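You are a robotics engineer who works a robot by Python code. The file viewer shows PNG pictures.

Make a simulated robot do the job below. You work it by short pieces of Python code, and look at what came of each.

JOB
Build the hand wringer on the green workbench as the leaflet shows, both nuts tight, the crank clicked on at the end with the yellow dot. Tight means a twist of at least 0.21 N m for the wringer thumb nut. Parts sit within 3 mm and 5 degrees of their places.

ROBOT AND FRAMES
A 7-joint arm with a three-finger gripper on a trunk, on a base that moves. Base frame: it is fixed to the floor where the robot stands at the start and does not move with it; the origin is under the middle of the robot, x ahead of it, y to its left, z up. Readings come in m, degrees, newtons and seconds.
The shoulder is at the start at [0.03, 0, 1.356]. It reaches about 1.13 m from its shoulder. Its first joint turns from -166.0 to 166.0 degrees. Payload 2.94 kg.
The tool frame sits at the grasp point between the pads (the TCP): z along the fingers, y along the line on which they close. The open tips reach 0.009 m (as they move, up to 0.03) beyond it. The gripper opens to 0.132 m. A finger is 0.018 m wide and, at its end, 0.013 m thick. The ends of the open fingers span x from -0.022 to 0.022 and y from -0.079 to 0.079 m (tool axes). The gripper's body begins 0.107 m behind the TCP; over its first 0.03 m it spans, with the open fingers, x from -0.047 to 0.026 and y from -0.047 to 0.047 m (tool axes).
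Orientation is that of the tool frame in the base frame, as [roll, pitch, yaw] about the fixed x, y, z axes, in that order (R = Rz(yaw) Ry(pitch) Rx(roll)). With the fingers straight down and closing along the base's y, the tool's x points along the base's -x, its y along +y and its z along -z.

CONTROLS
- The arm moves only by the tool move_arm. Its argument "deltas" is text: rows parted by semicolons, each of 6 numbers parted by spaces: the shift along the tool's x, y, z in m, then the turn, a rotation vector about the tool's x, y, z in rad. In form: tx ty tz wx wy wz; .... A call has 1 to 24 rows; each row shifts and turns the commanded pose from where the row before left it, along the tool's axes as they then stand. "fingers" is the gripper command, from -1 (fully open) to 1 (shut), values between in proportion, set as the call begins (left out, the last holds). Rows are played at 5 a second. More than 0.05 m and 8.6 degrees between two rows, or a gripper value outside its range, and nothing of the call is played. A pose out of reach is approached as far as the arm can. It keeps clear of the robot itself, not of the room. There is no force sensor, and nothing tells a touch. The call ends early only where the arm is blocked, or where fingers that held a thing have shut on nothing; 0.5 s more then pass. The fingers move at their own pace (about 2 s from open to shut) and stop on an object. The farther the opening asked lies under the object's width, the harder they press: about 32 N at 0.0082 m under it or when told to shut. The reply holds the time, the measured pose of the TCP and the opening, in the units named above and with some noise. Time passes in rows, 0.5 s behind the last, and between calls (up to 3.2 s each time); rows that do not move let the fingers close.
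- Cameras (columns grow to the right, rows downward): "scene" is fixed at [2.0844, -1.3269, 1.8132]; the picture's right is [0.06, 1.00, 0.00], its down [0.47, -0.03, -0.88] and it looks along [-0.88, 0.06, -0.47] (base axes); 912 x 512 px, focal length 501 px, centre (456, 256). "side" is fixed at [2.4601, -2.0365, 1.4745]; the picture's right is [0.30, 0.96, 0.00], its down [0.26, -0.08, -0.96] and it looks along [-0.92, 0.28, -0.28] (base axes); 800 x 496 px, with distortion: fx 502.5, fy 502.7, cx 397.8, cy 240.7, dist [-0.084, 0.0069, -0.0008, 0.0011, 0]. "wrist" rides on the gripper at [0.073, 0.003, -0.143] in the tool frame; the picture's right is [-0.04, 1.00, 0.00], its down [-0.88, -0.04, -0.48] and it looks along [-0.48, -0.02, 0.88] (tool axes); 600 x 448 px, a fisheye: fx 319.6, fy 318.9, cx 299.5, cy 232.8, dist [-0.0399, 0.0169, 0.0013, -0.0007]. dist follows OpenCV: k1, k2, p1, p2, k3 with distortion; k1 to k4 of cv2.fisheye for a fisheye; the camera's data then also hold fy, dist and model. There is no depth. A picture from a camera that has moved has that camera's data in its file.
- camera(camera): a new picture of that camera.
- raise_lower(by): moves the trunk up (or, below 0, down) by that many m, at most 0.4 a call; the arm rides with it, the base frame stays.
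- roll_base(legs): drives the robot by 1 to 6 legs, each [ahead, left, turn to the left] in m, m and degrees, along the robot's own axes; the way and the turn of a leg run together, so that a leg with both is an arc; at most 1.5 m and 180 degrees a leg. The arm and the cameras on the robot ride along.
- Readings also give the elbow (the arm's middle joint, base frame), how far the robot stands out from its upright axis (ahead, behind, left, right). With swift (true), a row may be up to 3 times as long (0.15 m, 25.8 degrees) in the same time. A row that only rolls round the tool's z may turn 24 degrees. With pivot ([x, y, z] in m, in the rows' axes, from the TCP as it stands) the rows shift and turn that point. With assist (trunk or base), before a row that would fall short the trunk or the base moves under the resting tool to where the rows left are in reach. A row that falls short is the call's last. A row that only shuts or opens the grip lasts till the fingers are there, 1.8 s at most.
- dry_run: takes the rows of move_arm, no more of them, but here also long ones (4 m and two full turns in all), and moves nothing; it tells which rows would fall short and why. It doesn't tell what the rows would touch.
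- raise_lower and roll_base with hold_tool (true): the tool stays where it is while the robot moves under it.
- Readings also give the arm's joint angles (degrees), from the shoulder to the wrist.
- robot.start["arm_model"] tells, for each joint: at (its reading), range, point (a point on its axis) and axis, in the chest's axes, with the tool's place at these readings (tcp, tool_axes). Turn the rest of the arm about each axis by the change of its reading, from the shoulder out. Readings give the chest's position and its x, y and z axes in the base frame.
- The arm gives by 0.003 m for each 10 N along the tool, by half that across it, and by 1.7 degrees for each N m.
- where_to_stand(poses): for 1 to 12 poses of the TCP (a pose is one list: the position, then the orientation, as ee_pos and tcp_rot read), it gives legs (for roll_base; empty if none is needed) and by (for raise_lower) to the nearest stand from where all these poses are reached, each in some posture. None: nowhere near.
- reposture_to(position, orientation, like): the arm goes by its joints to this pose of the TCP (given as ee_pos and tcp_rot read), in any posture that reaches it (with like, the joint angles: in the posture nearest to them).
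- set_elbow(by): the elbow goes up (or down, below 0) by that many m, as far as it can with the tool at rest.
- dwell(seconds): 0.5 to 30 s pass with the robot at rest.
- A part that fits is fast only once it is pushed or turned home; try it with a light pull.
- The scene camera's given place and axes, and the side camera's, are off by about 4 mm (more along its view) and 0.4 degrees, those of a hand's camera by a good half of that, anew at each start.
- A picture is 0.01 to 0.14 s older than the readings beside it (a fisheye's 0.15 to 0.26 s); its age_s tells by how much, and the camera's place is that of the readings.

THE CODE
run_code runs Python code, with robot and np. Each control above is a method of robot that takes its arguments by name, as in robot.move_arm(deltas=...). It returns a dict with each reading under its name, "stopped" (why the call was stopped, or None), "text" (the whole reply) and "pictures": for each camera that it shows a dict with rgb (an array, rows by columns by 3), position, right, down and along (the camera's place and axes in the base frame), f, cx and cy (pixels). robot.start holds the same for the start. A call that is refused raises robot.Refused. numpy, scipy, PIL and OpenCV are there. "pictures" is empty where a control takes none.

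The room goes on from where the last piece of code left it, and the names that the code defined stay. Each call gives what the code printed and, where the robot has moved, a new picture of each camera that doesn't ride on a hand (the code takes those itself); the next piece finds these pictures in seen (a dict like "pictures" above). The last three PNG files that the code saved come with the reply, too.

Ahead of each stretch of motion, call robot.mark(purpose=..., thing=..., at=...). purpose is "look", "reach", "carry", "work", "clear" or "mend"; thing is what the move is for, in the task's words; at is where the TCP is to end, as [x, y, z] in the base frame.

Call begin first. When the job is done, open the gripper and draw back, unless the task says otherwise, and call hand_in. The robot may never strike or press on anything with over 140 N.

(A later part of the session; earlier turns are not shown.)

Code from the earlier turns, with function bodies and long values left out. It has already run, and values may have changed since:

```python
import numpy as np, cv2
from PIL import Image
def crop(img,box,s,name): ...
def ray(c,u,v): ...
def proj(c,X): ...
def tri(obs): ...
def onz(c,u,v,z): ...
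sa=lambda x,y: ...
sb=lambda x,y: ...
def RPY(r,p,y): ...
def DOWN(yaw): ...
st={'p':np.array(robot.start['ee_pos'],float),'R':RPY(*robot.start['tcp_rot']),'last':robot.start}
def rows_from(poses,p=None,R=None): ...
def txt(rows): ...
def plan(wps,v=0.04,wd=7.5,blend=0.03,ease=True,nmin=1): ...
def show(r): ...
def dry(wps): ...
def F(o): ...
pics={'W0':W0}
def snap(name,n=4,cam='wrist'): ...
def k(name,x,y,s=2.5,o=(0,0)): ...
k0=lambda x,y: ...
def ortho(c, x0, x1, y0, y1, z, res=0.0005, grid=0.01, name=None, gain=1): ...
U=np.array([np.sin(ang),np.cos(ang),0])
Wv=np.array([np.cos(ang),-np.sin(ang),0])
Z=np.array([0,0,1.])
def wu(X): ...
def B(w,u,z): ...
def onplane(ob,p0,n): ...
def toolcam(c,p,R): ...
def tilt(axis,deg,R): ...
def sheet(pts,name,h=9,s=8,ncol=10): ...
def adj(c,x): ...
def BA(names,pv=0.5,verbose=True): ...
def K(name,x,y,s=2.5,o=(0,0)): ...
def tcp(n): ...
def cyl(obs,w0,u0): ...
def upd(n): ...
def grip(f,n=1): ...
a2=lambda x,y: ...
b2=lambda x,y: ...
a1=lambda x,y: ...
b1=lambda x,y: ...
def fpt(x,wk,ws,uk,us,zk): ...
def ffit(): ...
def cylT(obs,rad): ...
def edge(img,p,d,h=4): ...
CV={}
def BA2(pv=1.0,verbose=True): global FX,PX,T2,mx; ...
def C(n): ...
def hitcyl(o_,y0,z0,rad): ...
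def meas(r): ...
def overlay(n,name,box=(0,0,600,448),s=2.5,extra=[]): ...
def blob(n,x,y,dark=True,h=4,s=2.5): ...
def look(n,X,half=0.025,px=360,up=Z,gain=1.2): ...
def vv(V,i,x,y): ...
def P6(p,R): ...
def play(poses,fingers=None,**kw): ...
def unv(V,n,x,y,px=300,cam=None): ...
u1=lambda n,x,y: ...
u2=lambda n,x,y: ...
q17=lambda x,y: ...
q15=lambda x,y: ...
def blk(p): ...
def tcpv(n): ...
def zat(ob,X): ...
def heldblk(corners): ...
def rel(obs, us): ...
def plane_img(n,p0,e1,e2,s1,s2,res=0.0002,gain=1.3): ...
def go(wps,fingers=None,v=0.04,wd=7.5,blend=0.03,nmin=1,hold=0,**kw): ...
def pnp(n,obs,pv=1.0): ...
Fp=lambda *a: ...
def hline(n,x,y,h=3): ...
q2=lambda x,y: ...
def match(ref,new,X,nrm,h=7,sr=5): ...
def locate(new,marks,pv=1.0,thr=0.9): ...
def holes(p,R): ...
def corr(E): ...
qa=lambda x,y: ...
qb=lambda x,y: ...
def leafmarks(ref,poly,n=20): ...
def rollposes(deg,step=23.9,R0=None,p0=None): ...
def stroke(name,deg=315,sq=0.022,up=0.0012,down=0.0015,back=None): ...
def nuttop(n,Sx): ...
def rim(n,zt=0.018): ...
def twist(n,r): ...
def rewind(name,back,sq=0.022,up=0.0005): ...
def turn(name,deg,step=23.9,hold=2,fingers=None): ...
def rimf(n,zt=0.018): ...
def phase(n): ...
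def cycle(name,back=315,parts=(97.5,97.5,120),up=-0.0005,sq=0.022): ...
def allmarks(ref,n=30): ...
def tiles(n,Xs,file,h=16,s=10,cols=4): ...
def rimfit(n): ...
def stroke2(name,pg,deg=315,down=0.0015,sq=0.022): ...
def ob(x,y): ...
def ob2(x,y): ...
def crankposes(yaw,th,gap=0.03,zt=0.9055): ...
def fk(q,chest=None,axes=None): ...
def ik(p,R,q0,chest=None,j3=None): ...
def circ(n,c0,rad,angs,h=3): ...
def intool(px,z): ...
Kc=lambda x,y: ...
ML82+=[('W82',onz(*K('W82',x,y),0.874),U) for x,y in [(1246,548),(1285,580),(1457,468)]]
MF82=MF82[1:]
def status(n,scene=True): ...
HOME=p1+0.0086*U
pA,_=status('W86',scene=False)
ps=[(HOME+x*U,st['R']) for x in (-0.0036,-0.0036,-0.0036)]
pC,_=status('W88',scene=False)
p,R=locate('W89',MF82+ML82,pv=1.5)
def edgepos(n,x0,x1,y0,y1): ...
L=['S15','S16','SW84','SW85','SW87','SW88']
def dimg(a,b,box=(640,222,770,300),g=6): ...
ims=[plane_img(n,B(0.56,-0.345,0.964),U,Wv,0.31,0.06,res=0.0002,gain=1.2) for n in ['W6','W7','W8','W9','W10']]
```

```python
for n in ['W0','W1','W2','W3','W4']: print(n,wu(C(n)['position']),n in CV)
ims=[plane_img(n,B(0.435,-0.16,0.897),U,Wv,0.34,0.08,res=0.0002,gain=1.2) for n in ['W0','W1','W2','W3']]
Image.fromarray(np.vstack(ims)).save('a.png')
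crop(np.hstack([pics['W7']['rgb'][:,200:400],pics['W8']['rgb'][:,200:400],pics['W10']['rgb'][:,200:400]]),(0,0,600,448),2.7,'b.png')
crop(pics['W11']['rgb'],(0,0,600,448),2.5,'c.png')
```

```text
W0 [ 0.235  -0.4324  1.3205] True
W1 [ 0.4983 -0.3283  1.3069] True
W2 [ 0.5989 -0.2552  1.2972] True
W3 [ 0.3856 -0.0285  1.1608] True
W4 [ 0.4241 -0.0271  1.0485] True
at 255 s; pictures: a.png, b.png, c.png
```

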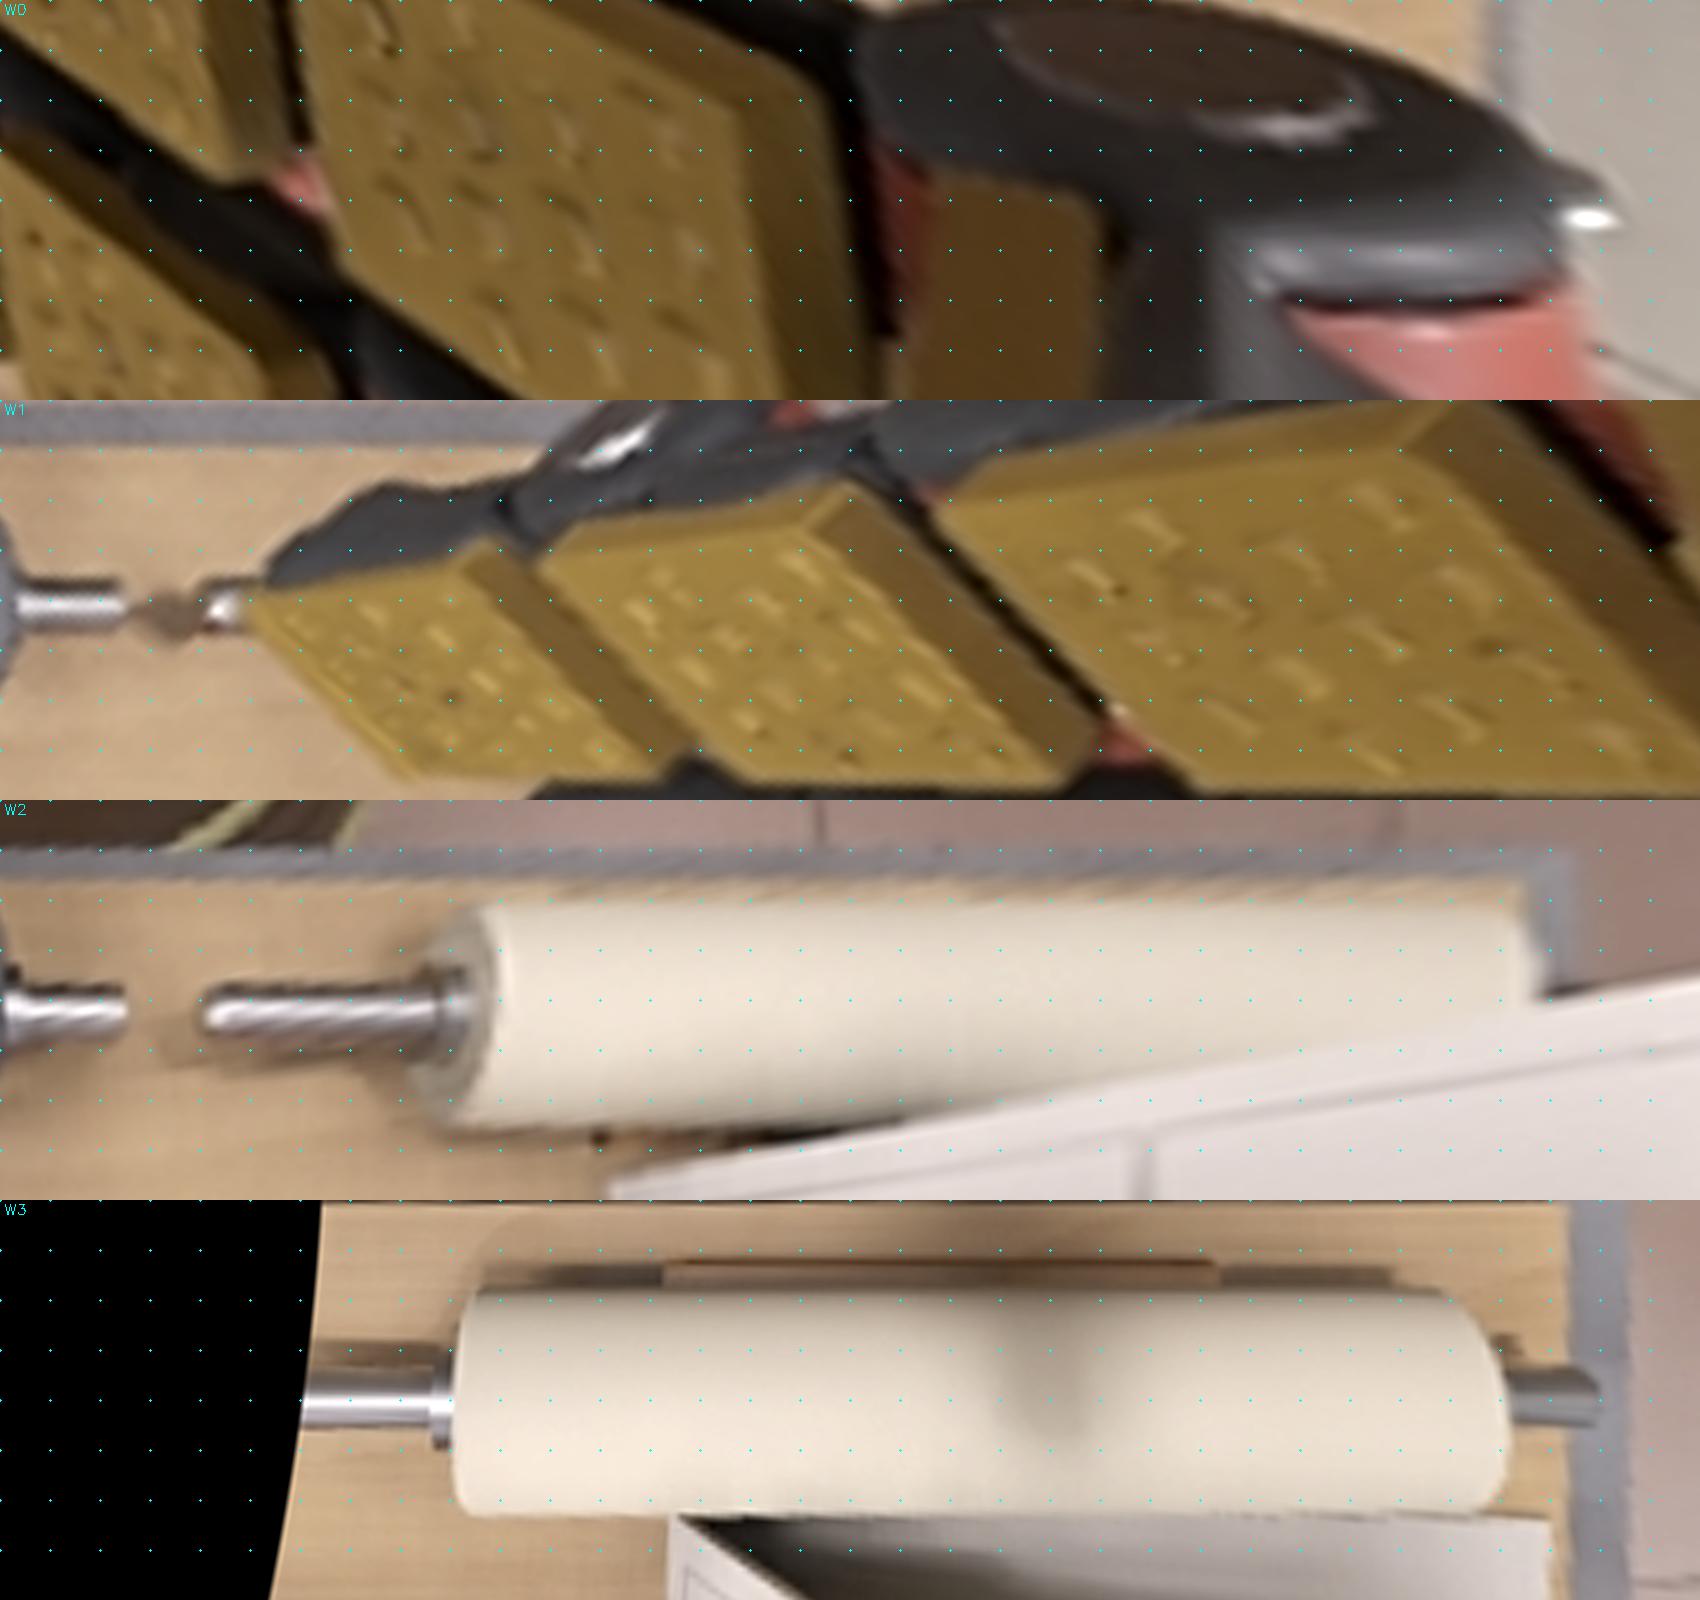

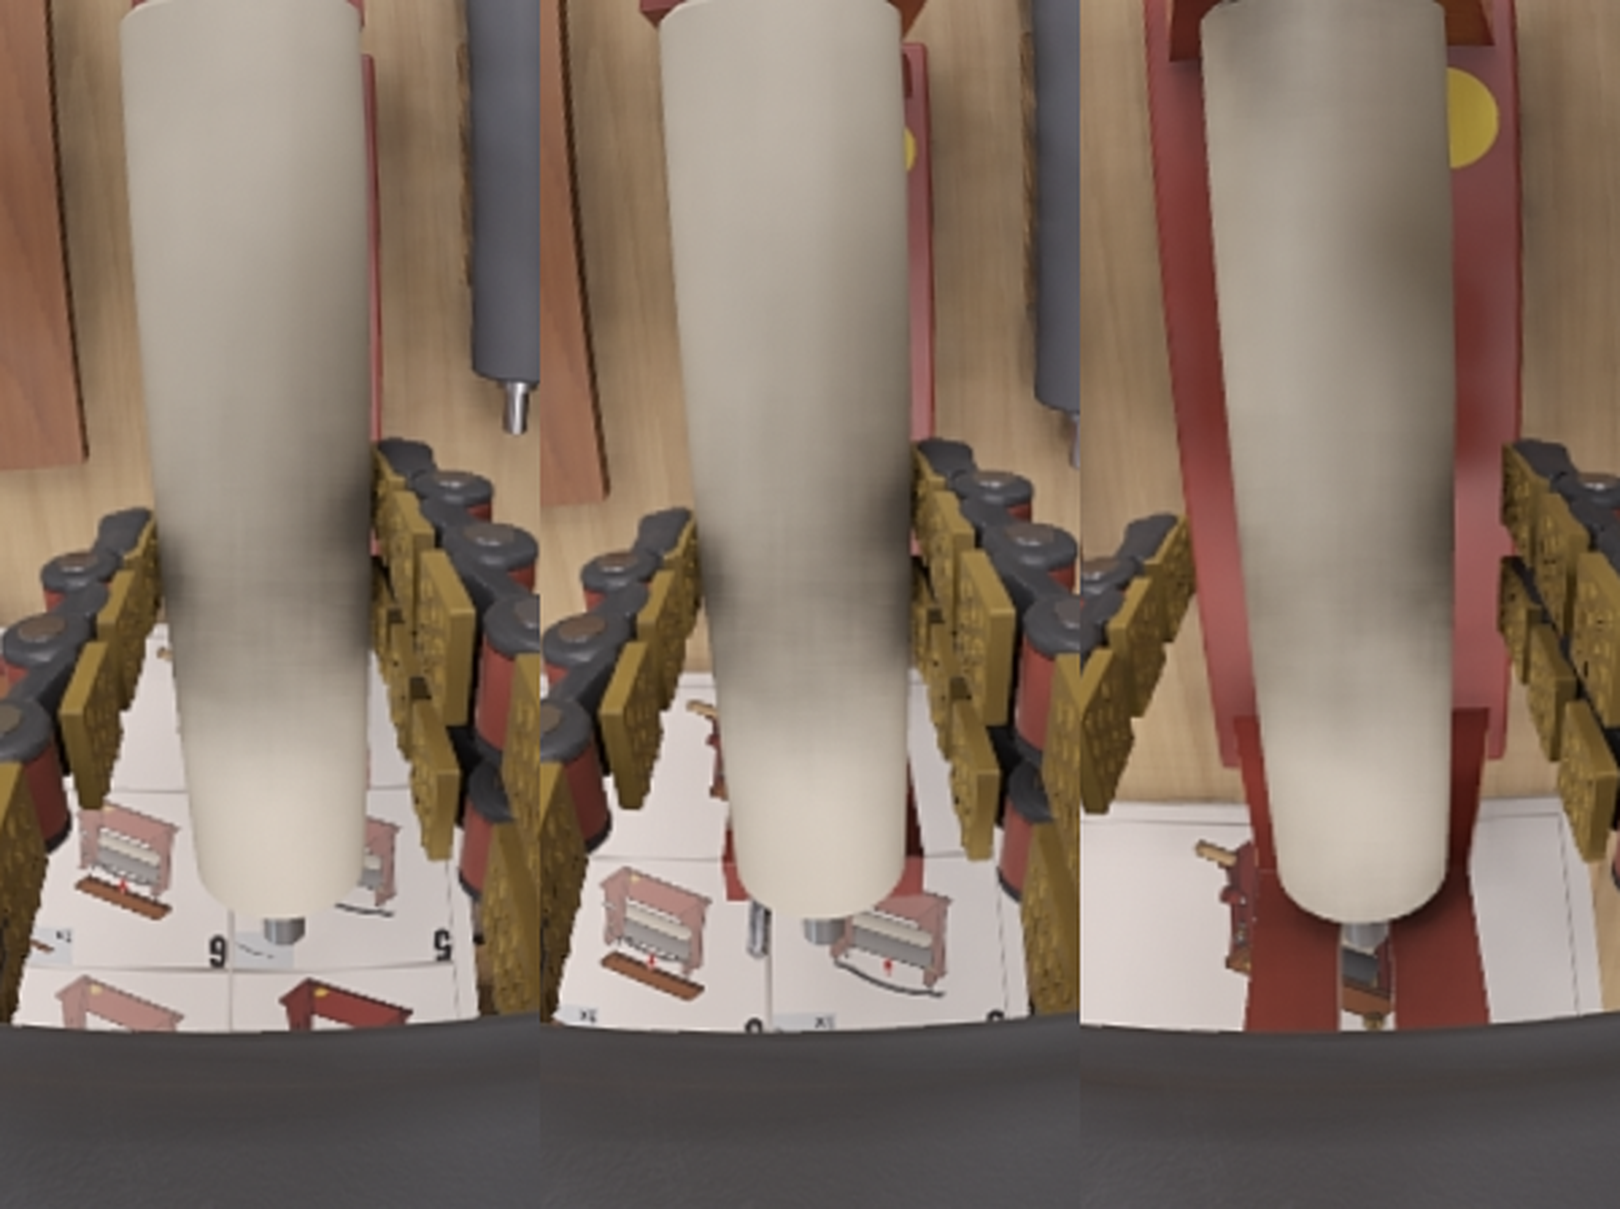

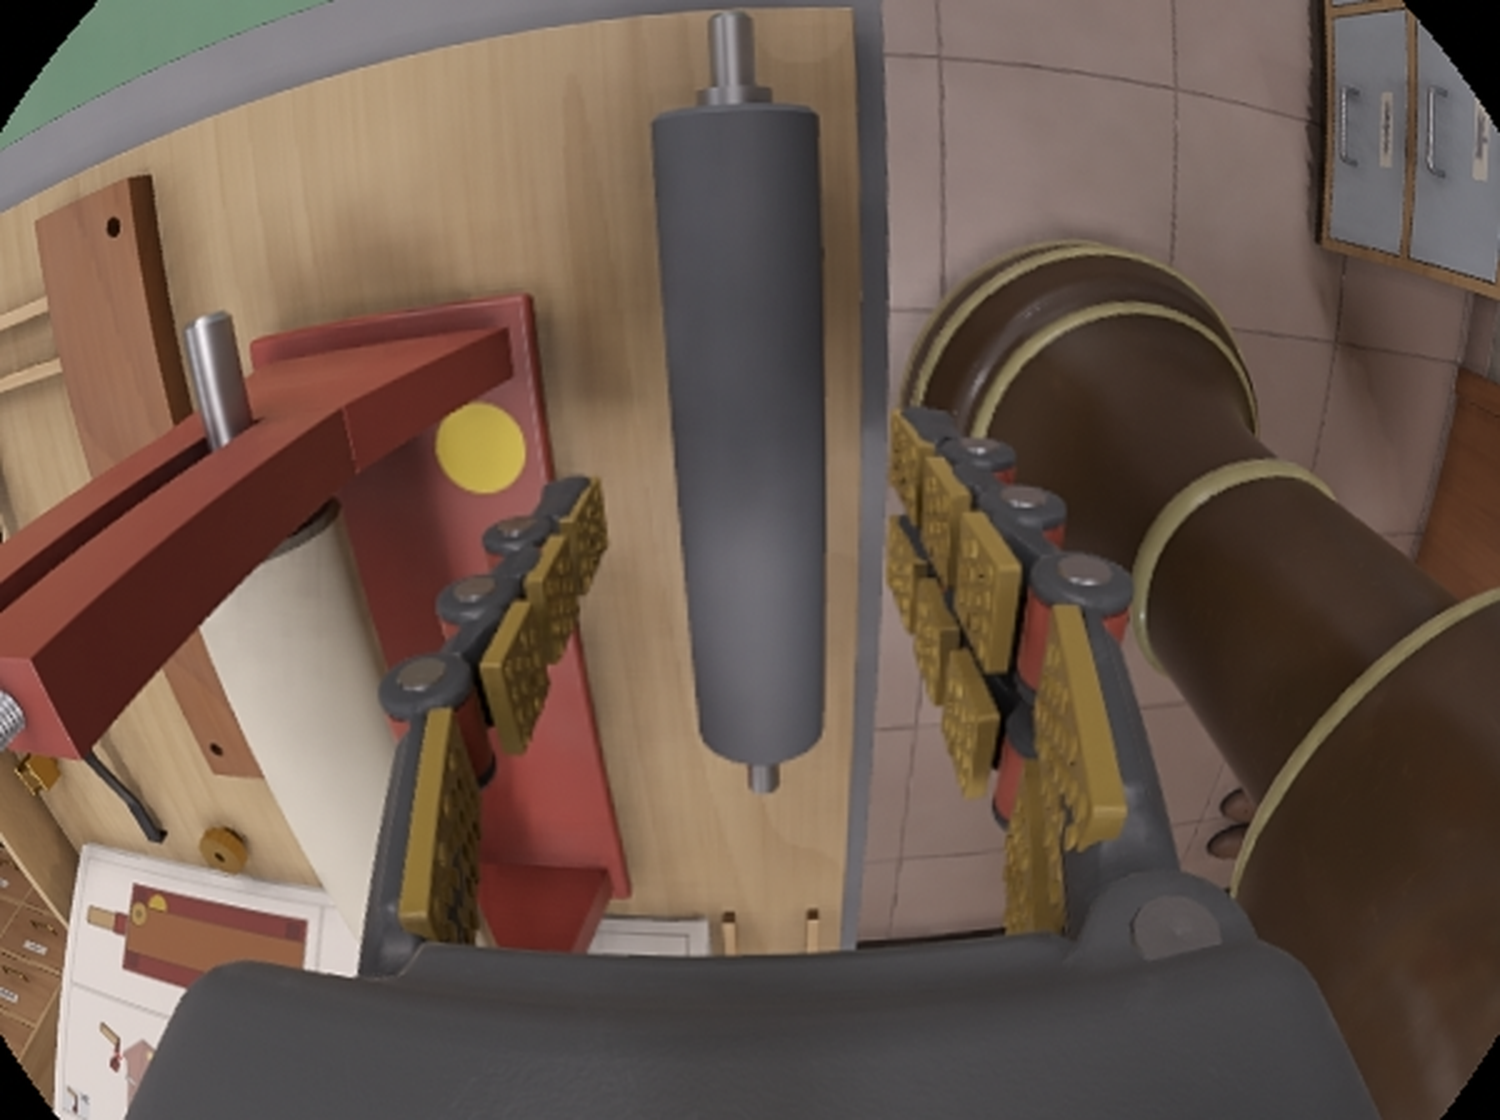

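```python
out=st['p'].copy(); out+= (-0.372-wu(out)[1])*U
robot.mark(purpose='mend',thing='crank',at=list(out))
r=go([(out,None)],v=0.007,hold=2); p,R=status('W90')
crop(np.hstack([pics[x]['rgb'][243:278,645:695] for x in ['S15','SW90']]),(0,0,100,35),16,'c.png')
```

```text
t 256.2 wuz [ 0.5903 -0.3724  0.9598] err [ 1.1 -0.4  0.8] deg [ 0.    0.19 -0.2 ] open 0.0253 J [48.1, 66.4, 39.9, 56.4, 52.5, 100.6, 30.0]
17 of 21
W90 pnp [-1.4 -0.5 -0.2 -3.5  1.6 -2.8] [-0.3 -0.2 -0.   0.2  0.  -0.2 -0.   0.1  0.1  0.4  0.  -0.2  0.1  0.
  0.1  0.1  0.  -0.  -0.1 -0.1  0.   0.  -0.  -0.1  0.1  0.2 -0.   0.
  0.1 -0.  -0.  -0.1  0.  -0. ]
W90 tcp [ 0.5892 -0.3725  0.9599] cmd [ 0.5892 -0.372   0.959 ] read [ 0.5903 -0.3724  0.9596] socket-axle [-0.0007 -0.0045 -0.0006]
at 256 s; pictures: scene, side, a.png, b.png, c.png
```

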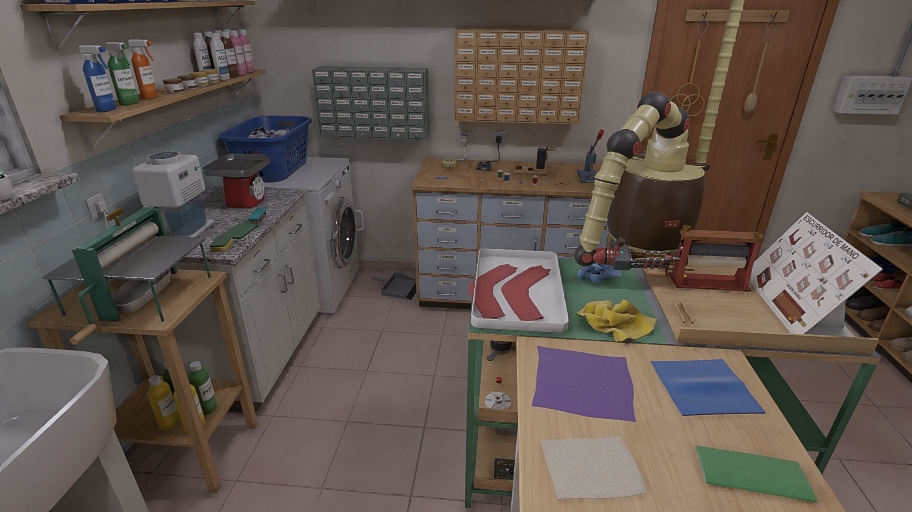

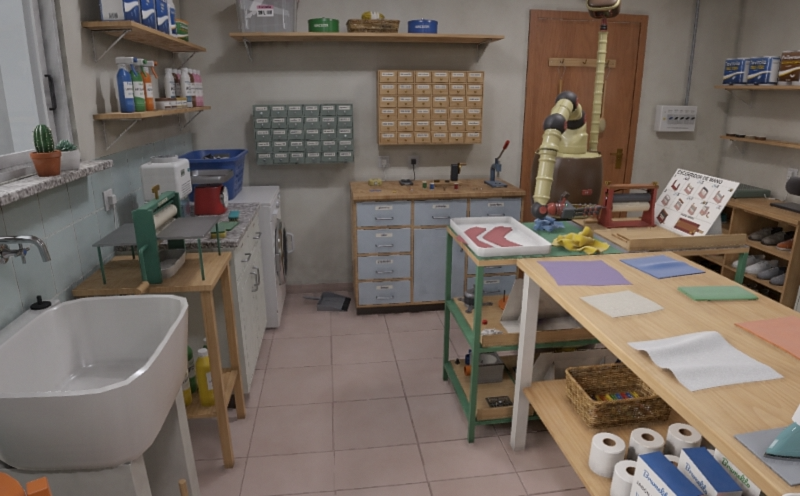

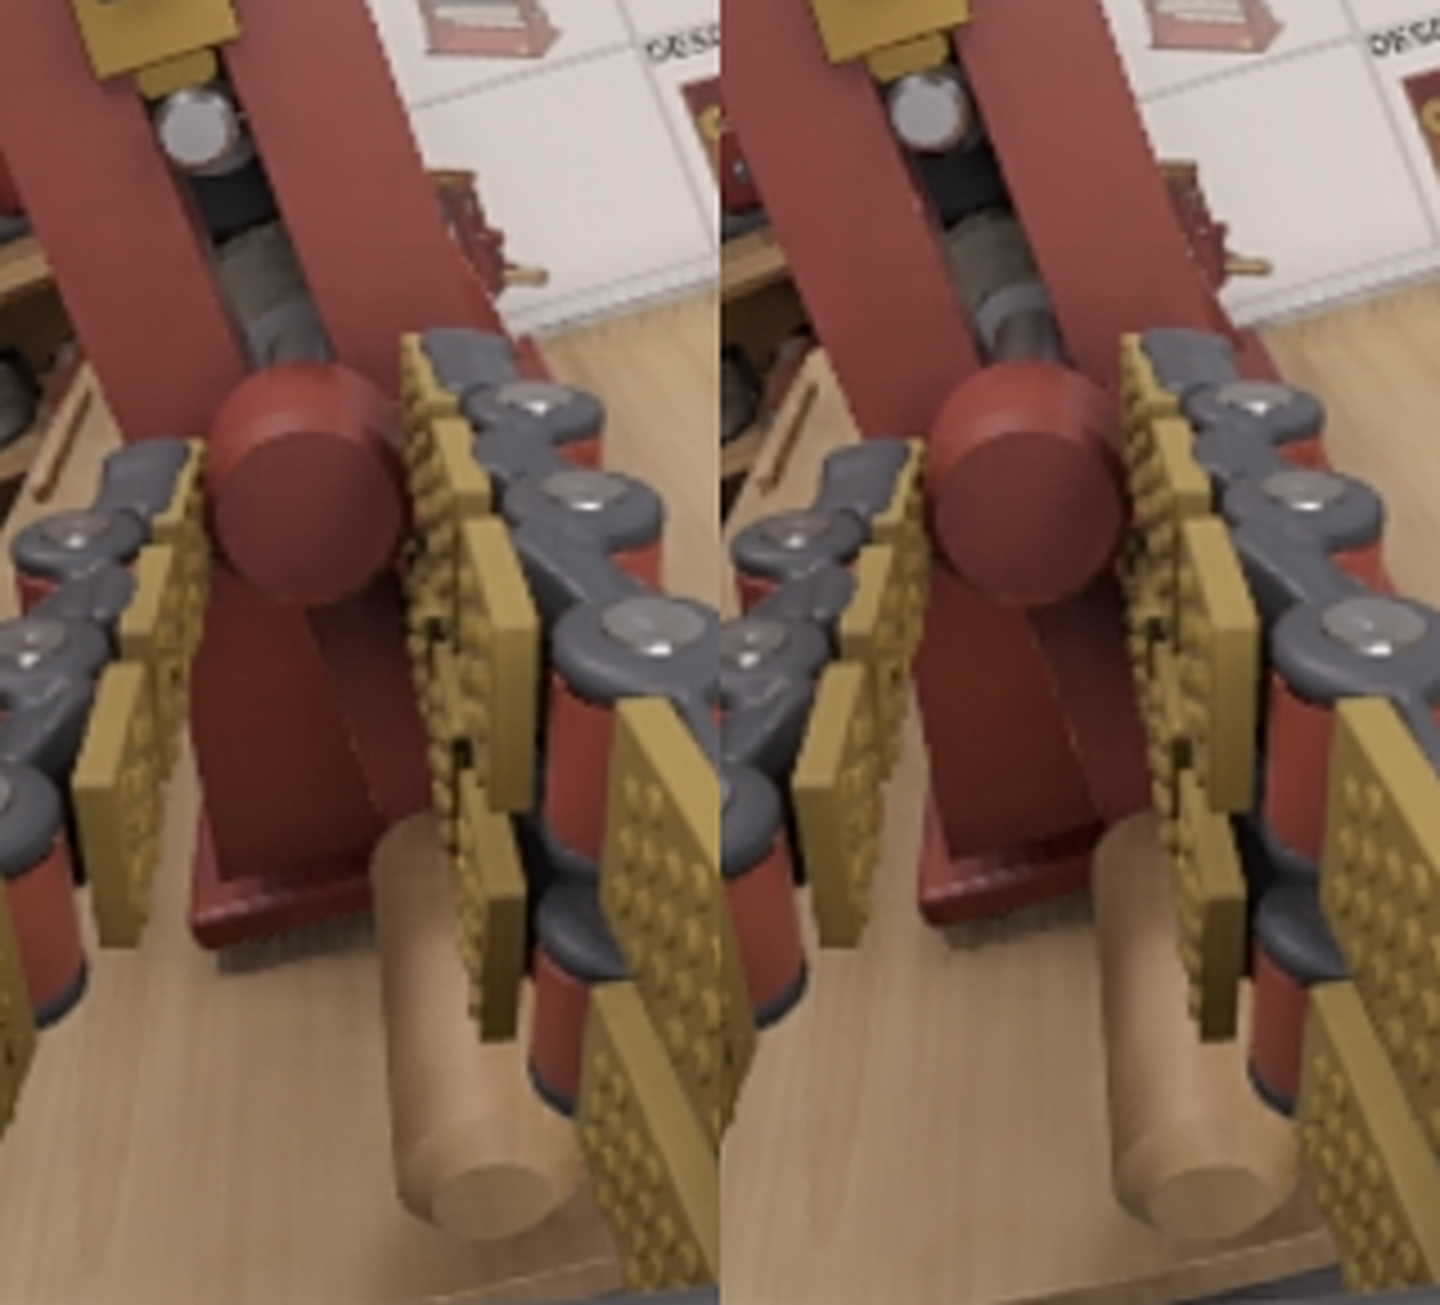

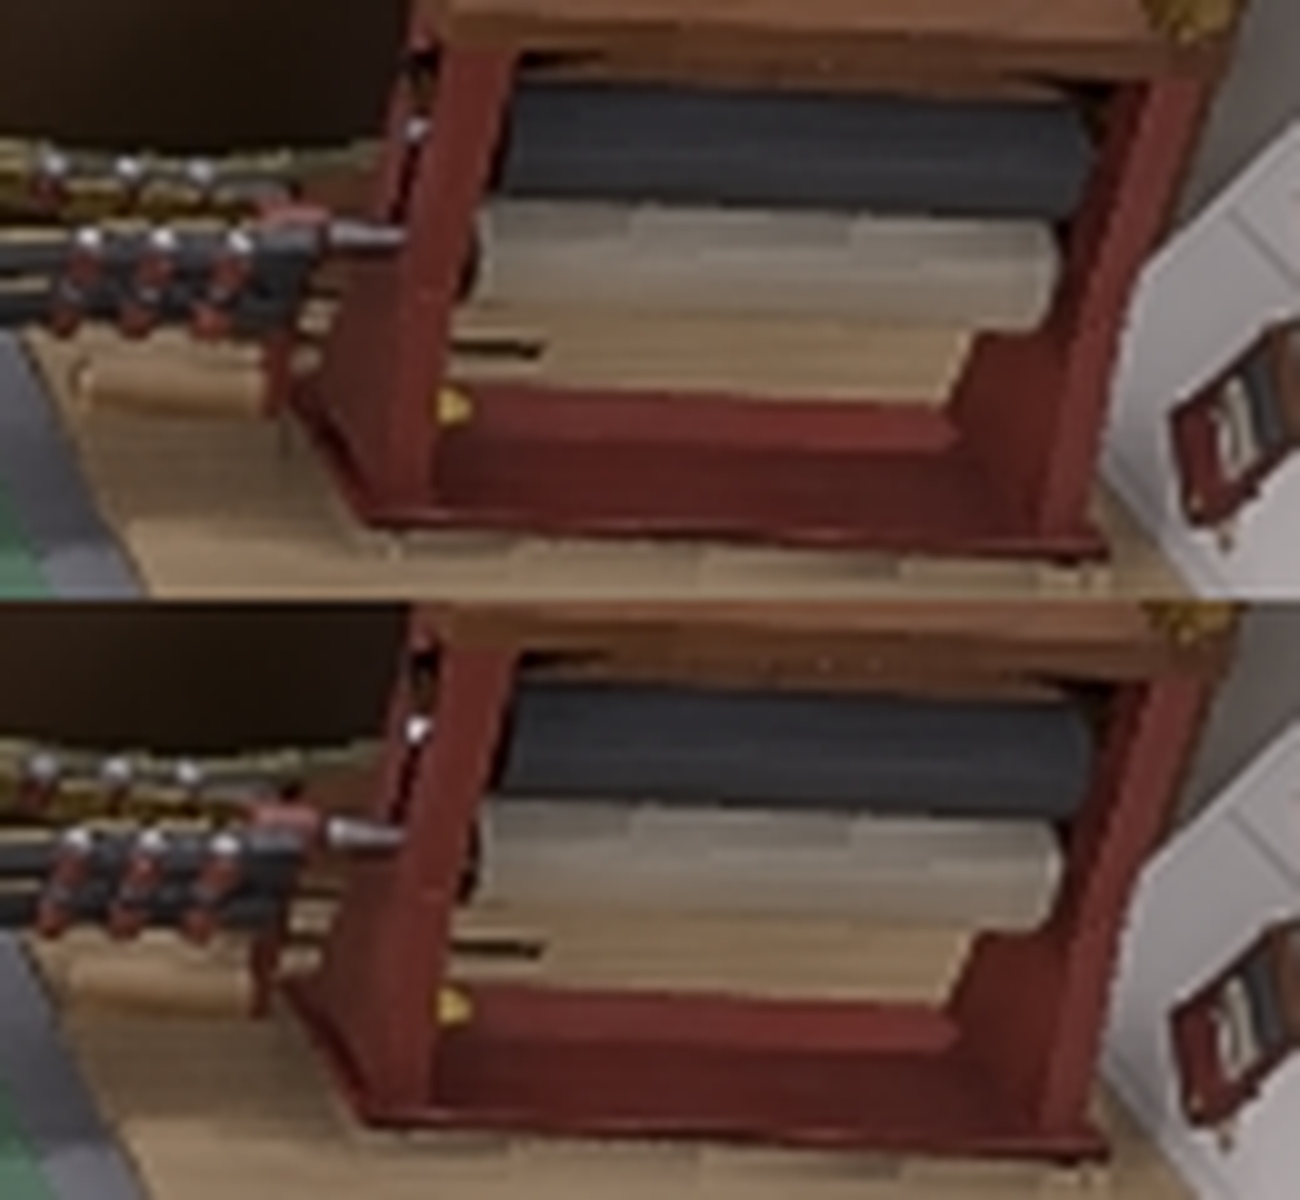

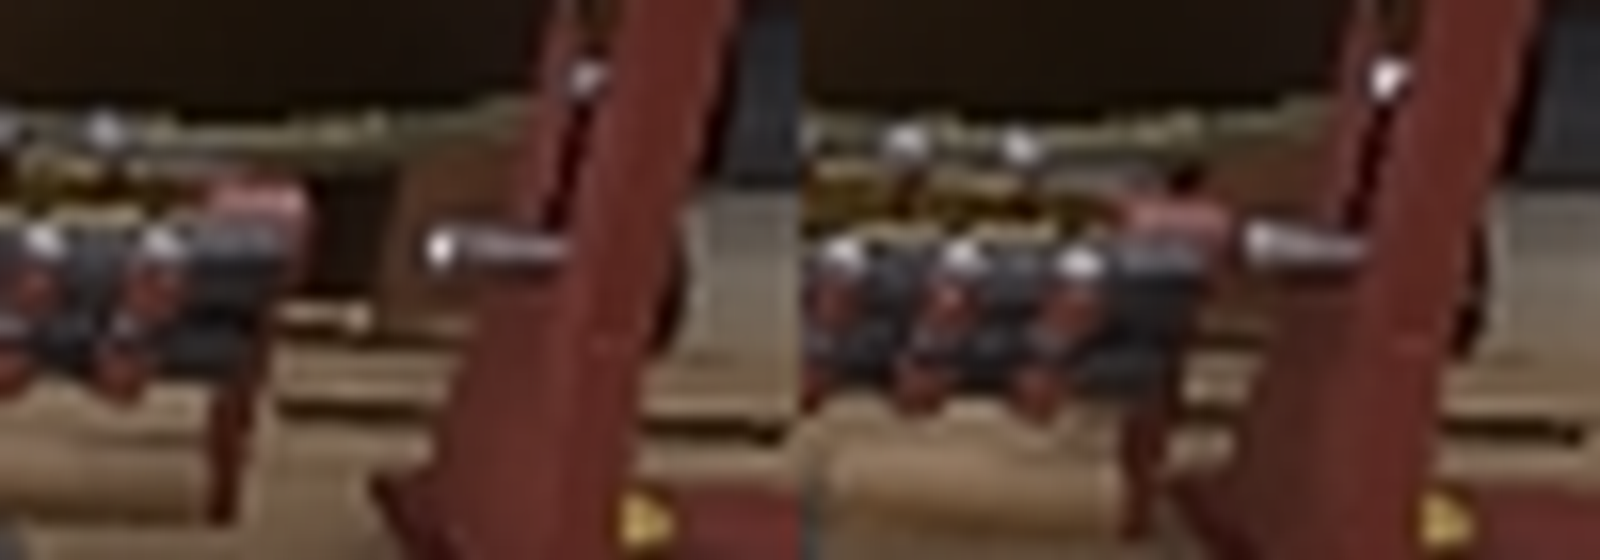

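```python
HOME=HOME+B(0.0005,0,0.0006); HOME+=(-0.3512-wu(HOME)[1])*U
robot.mark(purpose='work',thing='crank',at=list(HOME))
r=play([(HOME+x*U,st['R']) for x in (-0.020,-0.018,-0.0155,-0.013,-0.010,-0.010,-0.010)])
p,R=status('W91',scene=False)
if wu(p)[1]>wu(st['p'])[1]-0.0025:
    r=play([(HOME+x*U,st['R']) for x in (-0.007,-0.003,0.001,0.005,0.008,0.0105,0.0105,0.0105,0.0105)])
    p,R=status('W92')
    crop(np.hstack([dimg('SW90','SW92'),dimg('SW87','SW92')]),(0,0,260,78),6,'c.png')
```

```text
t 257.7 wuz [ 0.5894 -0.3624  0.9603] err [-0.3 -1.2  0.7] deg [ 0.    0.19 -0.2 ] open 0.0253 J [47.2, 65.7, 40.5, 57.3, 53.3, 99.9, 29.6]
16 of 21
W91 pnp [-1.6  0.1 -1.2  0.6  0.3 -1.5] [-0.   0.1 -0.  -0.1 -0.1  0.1  0.1  0.3 -0.  -0.1 -0.1 -0.1 -0.1 -0.
  0.  -0.  -0.   0.1  0.   0.  -0.  -0.1  0.   0.1 -0.1  0.  -0.  -0.1
  0.1 -0.1  0.1  0. ]
W91 tcp [ 0.59   -0.3628  0.9608] cmd [ 0.5897 -0.3612  0.9596] read [ 0.5912 -0.3618  0.9597] socket-axle [0.0001 0.0052 0.0003]
t 259.6 wuz [ 0.5896 -0.3509  0.9609] err [ -0.1 -10.2   1.3] deg [ 0.09  0.09 -0.41] open 0.0253 J [46.1, 64.8, 41.3, 58.6, 54.4, 98.8, 28.7]
17 of 21
W92 pnp [-0.4 -0.8  0.5 -3.1  1.1 -2.4] [-0.6 -0.3 -0.1  0.2  0.1  0.1  0.   0.1  0.2  0.5  0.  -0.3 -0.   0.
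 -0.   0.  -0.1  0.1 -0.1  0.1  0.1  0.   0.2  0.   0.1  0.2 -0.  -0.
  0.  -0.2  0.1 -0.2 -0.  -0.3]
W92 tcp [ 0.5899 -0.3515  0.9609] cmd [ 0.5897 -0.3407  0.9596] read [ 0.5901 -0.3522  0.9608] socket-axle [0.0001 0.0165 0.0004]
at 260 s; pictures: scene, side, a.png, b.png, c.png
```

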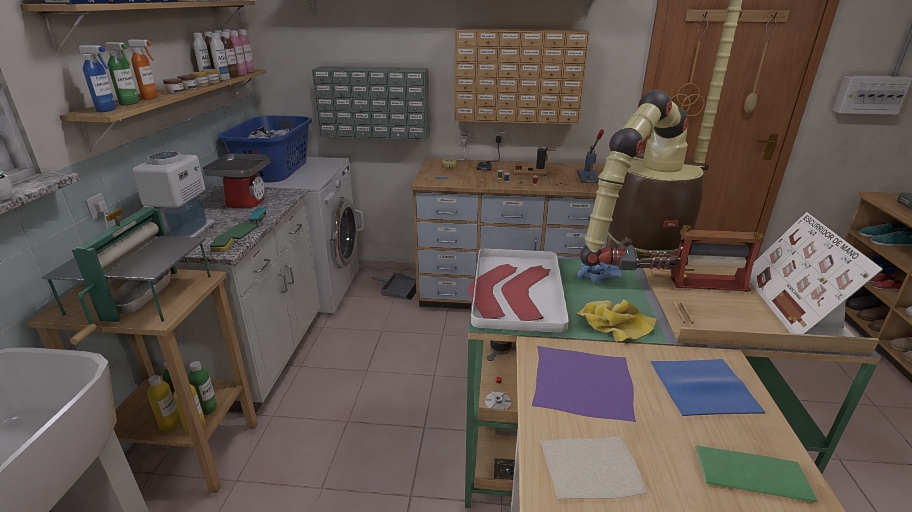

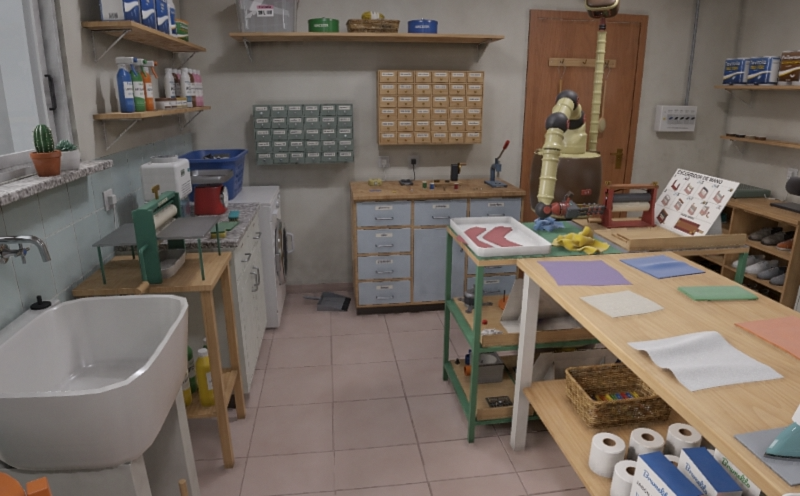

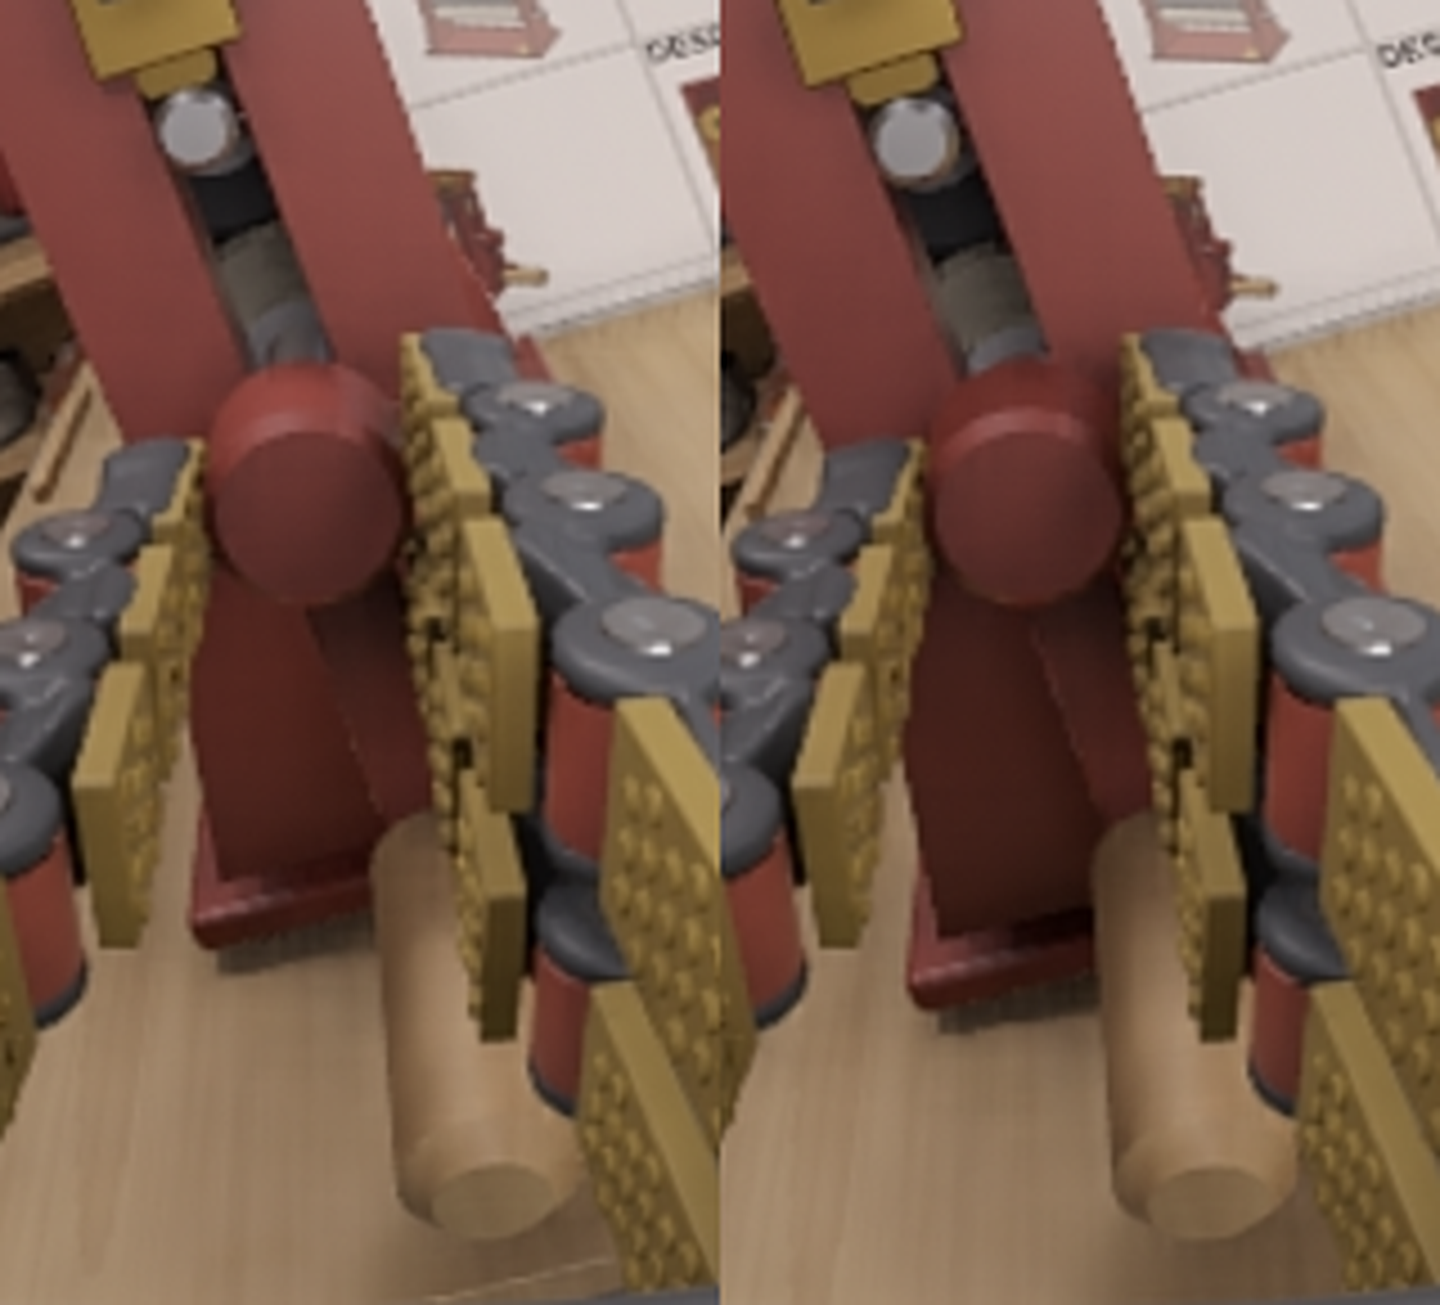

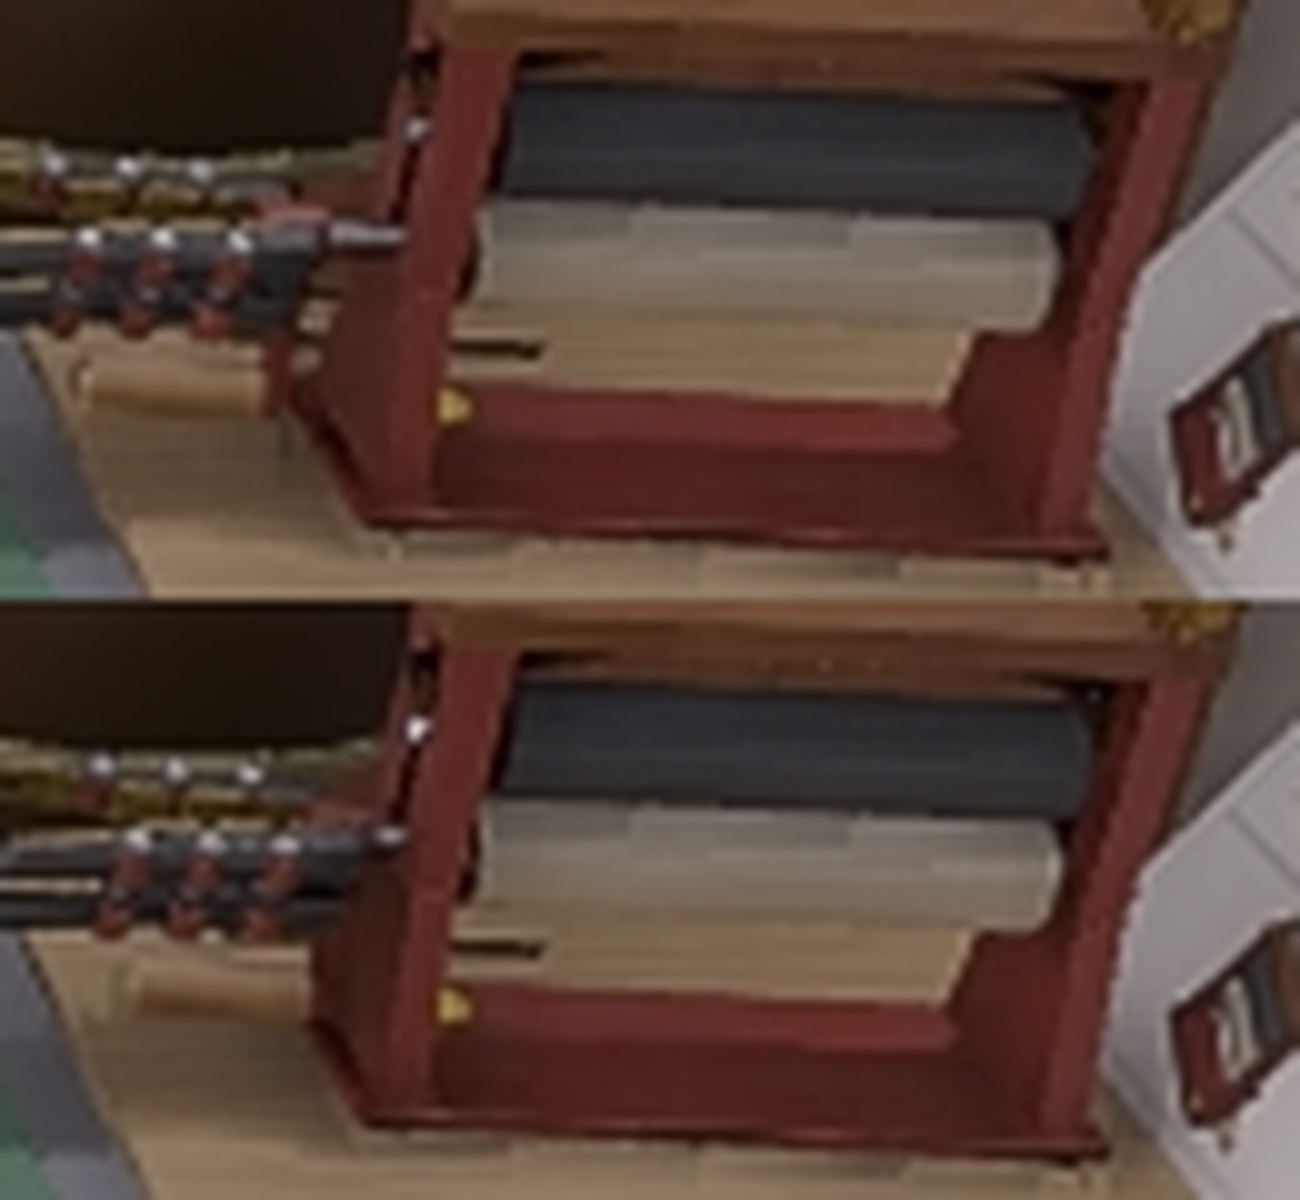

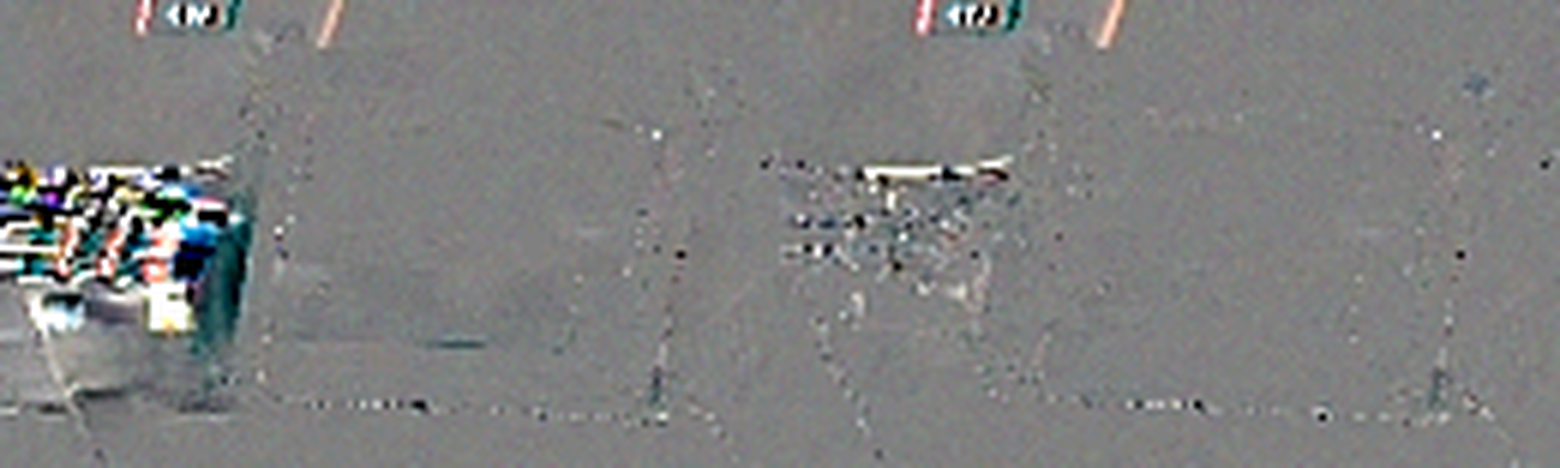

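```python
ims=[plane_img(n,B(0.445,-0.405,0.897),U,Wv,0.29,0.06,res=0.00018,gain=1.4) for n in ['W11','W12','W1','W2','W7']]
Image.fromarray(np.vstack(ims)).save('a.png')
ims=[look(n,B(0.591,-0.305,0.964),half=0.04,px=560,up=np.cross(U,B(0.591,-0.305,0.964)-C(n)['position']),gain=1.3)['rgb'] for n in ['W11','W12','W13','W38','W65','W20']]
Image.fromarray(np.vstack([np.hstack(ims[:3]),np.hstack(ims[3:])])).save('b.png')
crop(np.hstack([pics[x]['rgb'] for x in ['W4','W12']]),(0,0,1200,448),1.4,'c.png')
```

```text
at 260 s; pictures: a.png, b.png, c.png
```

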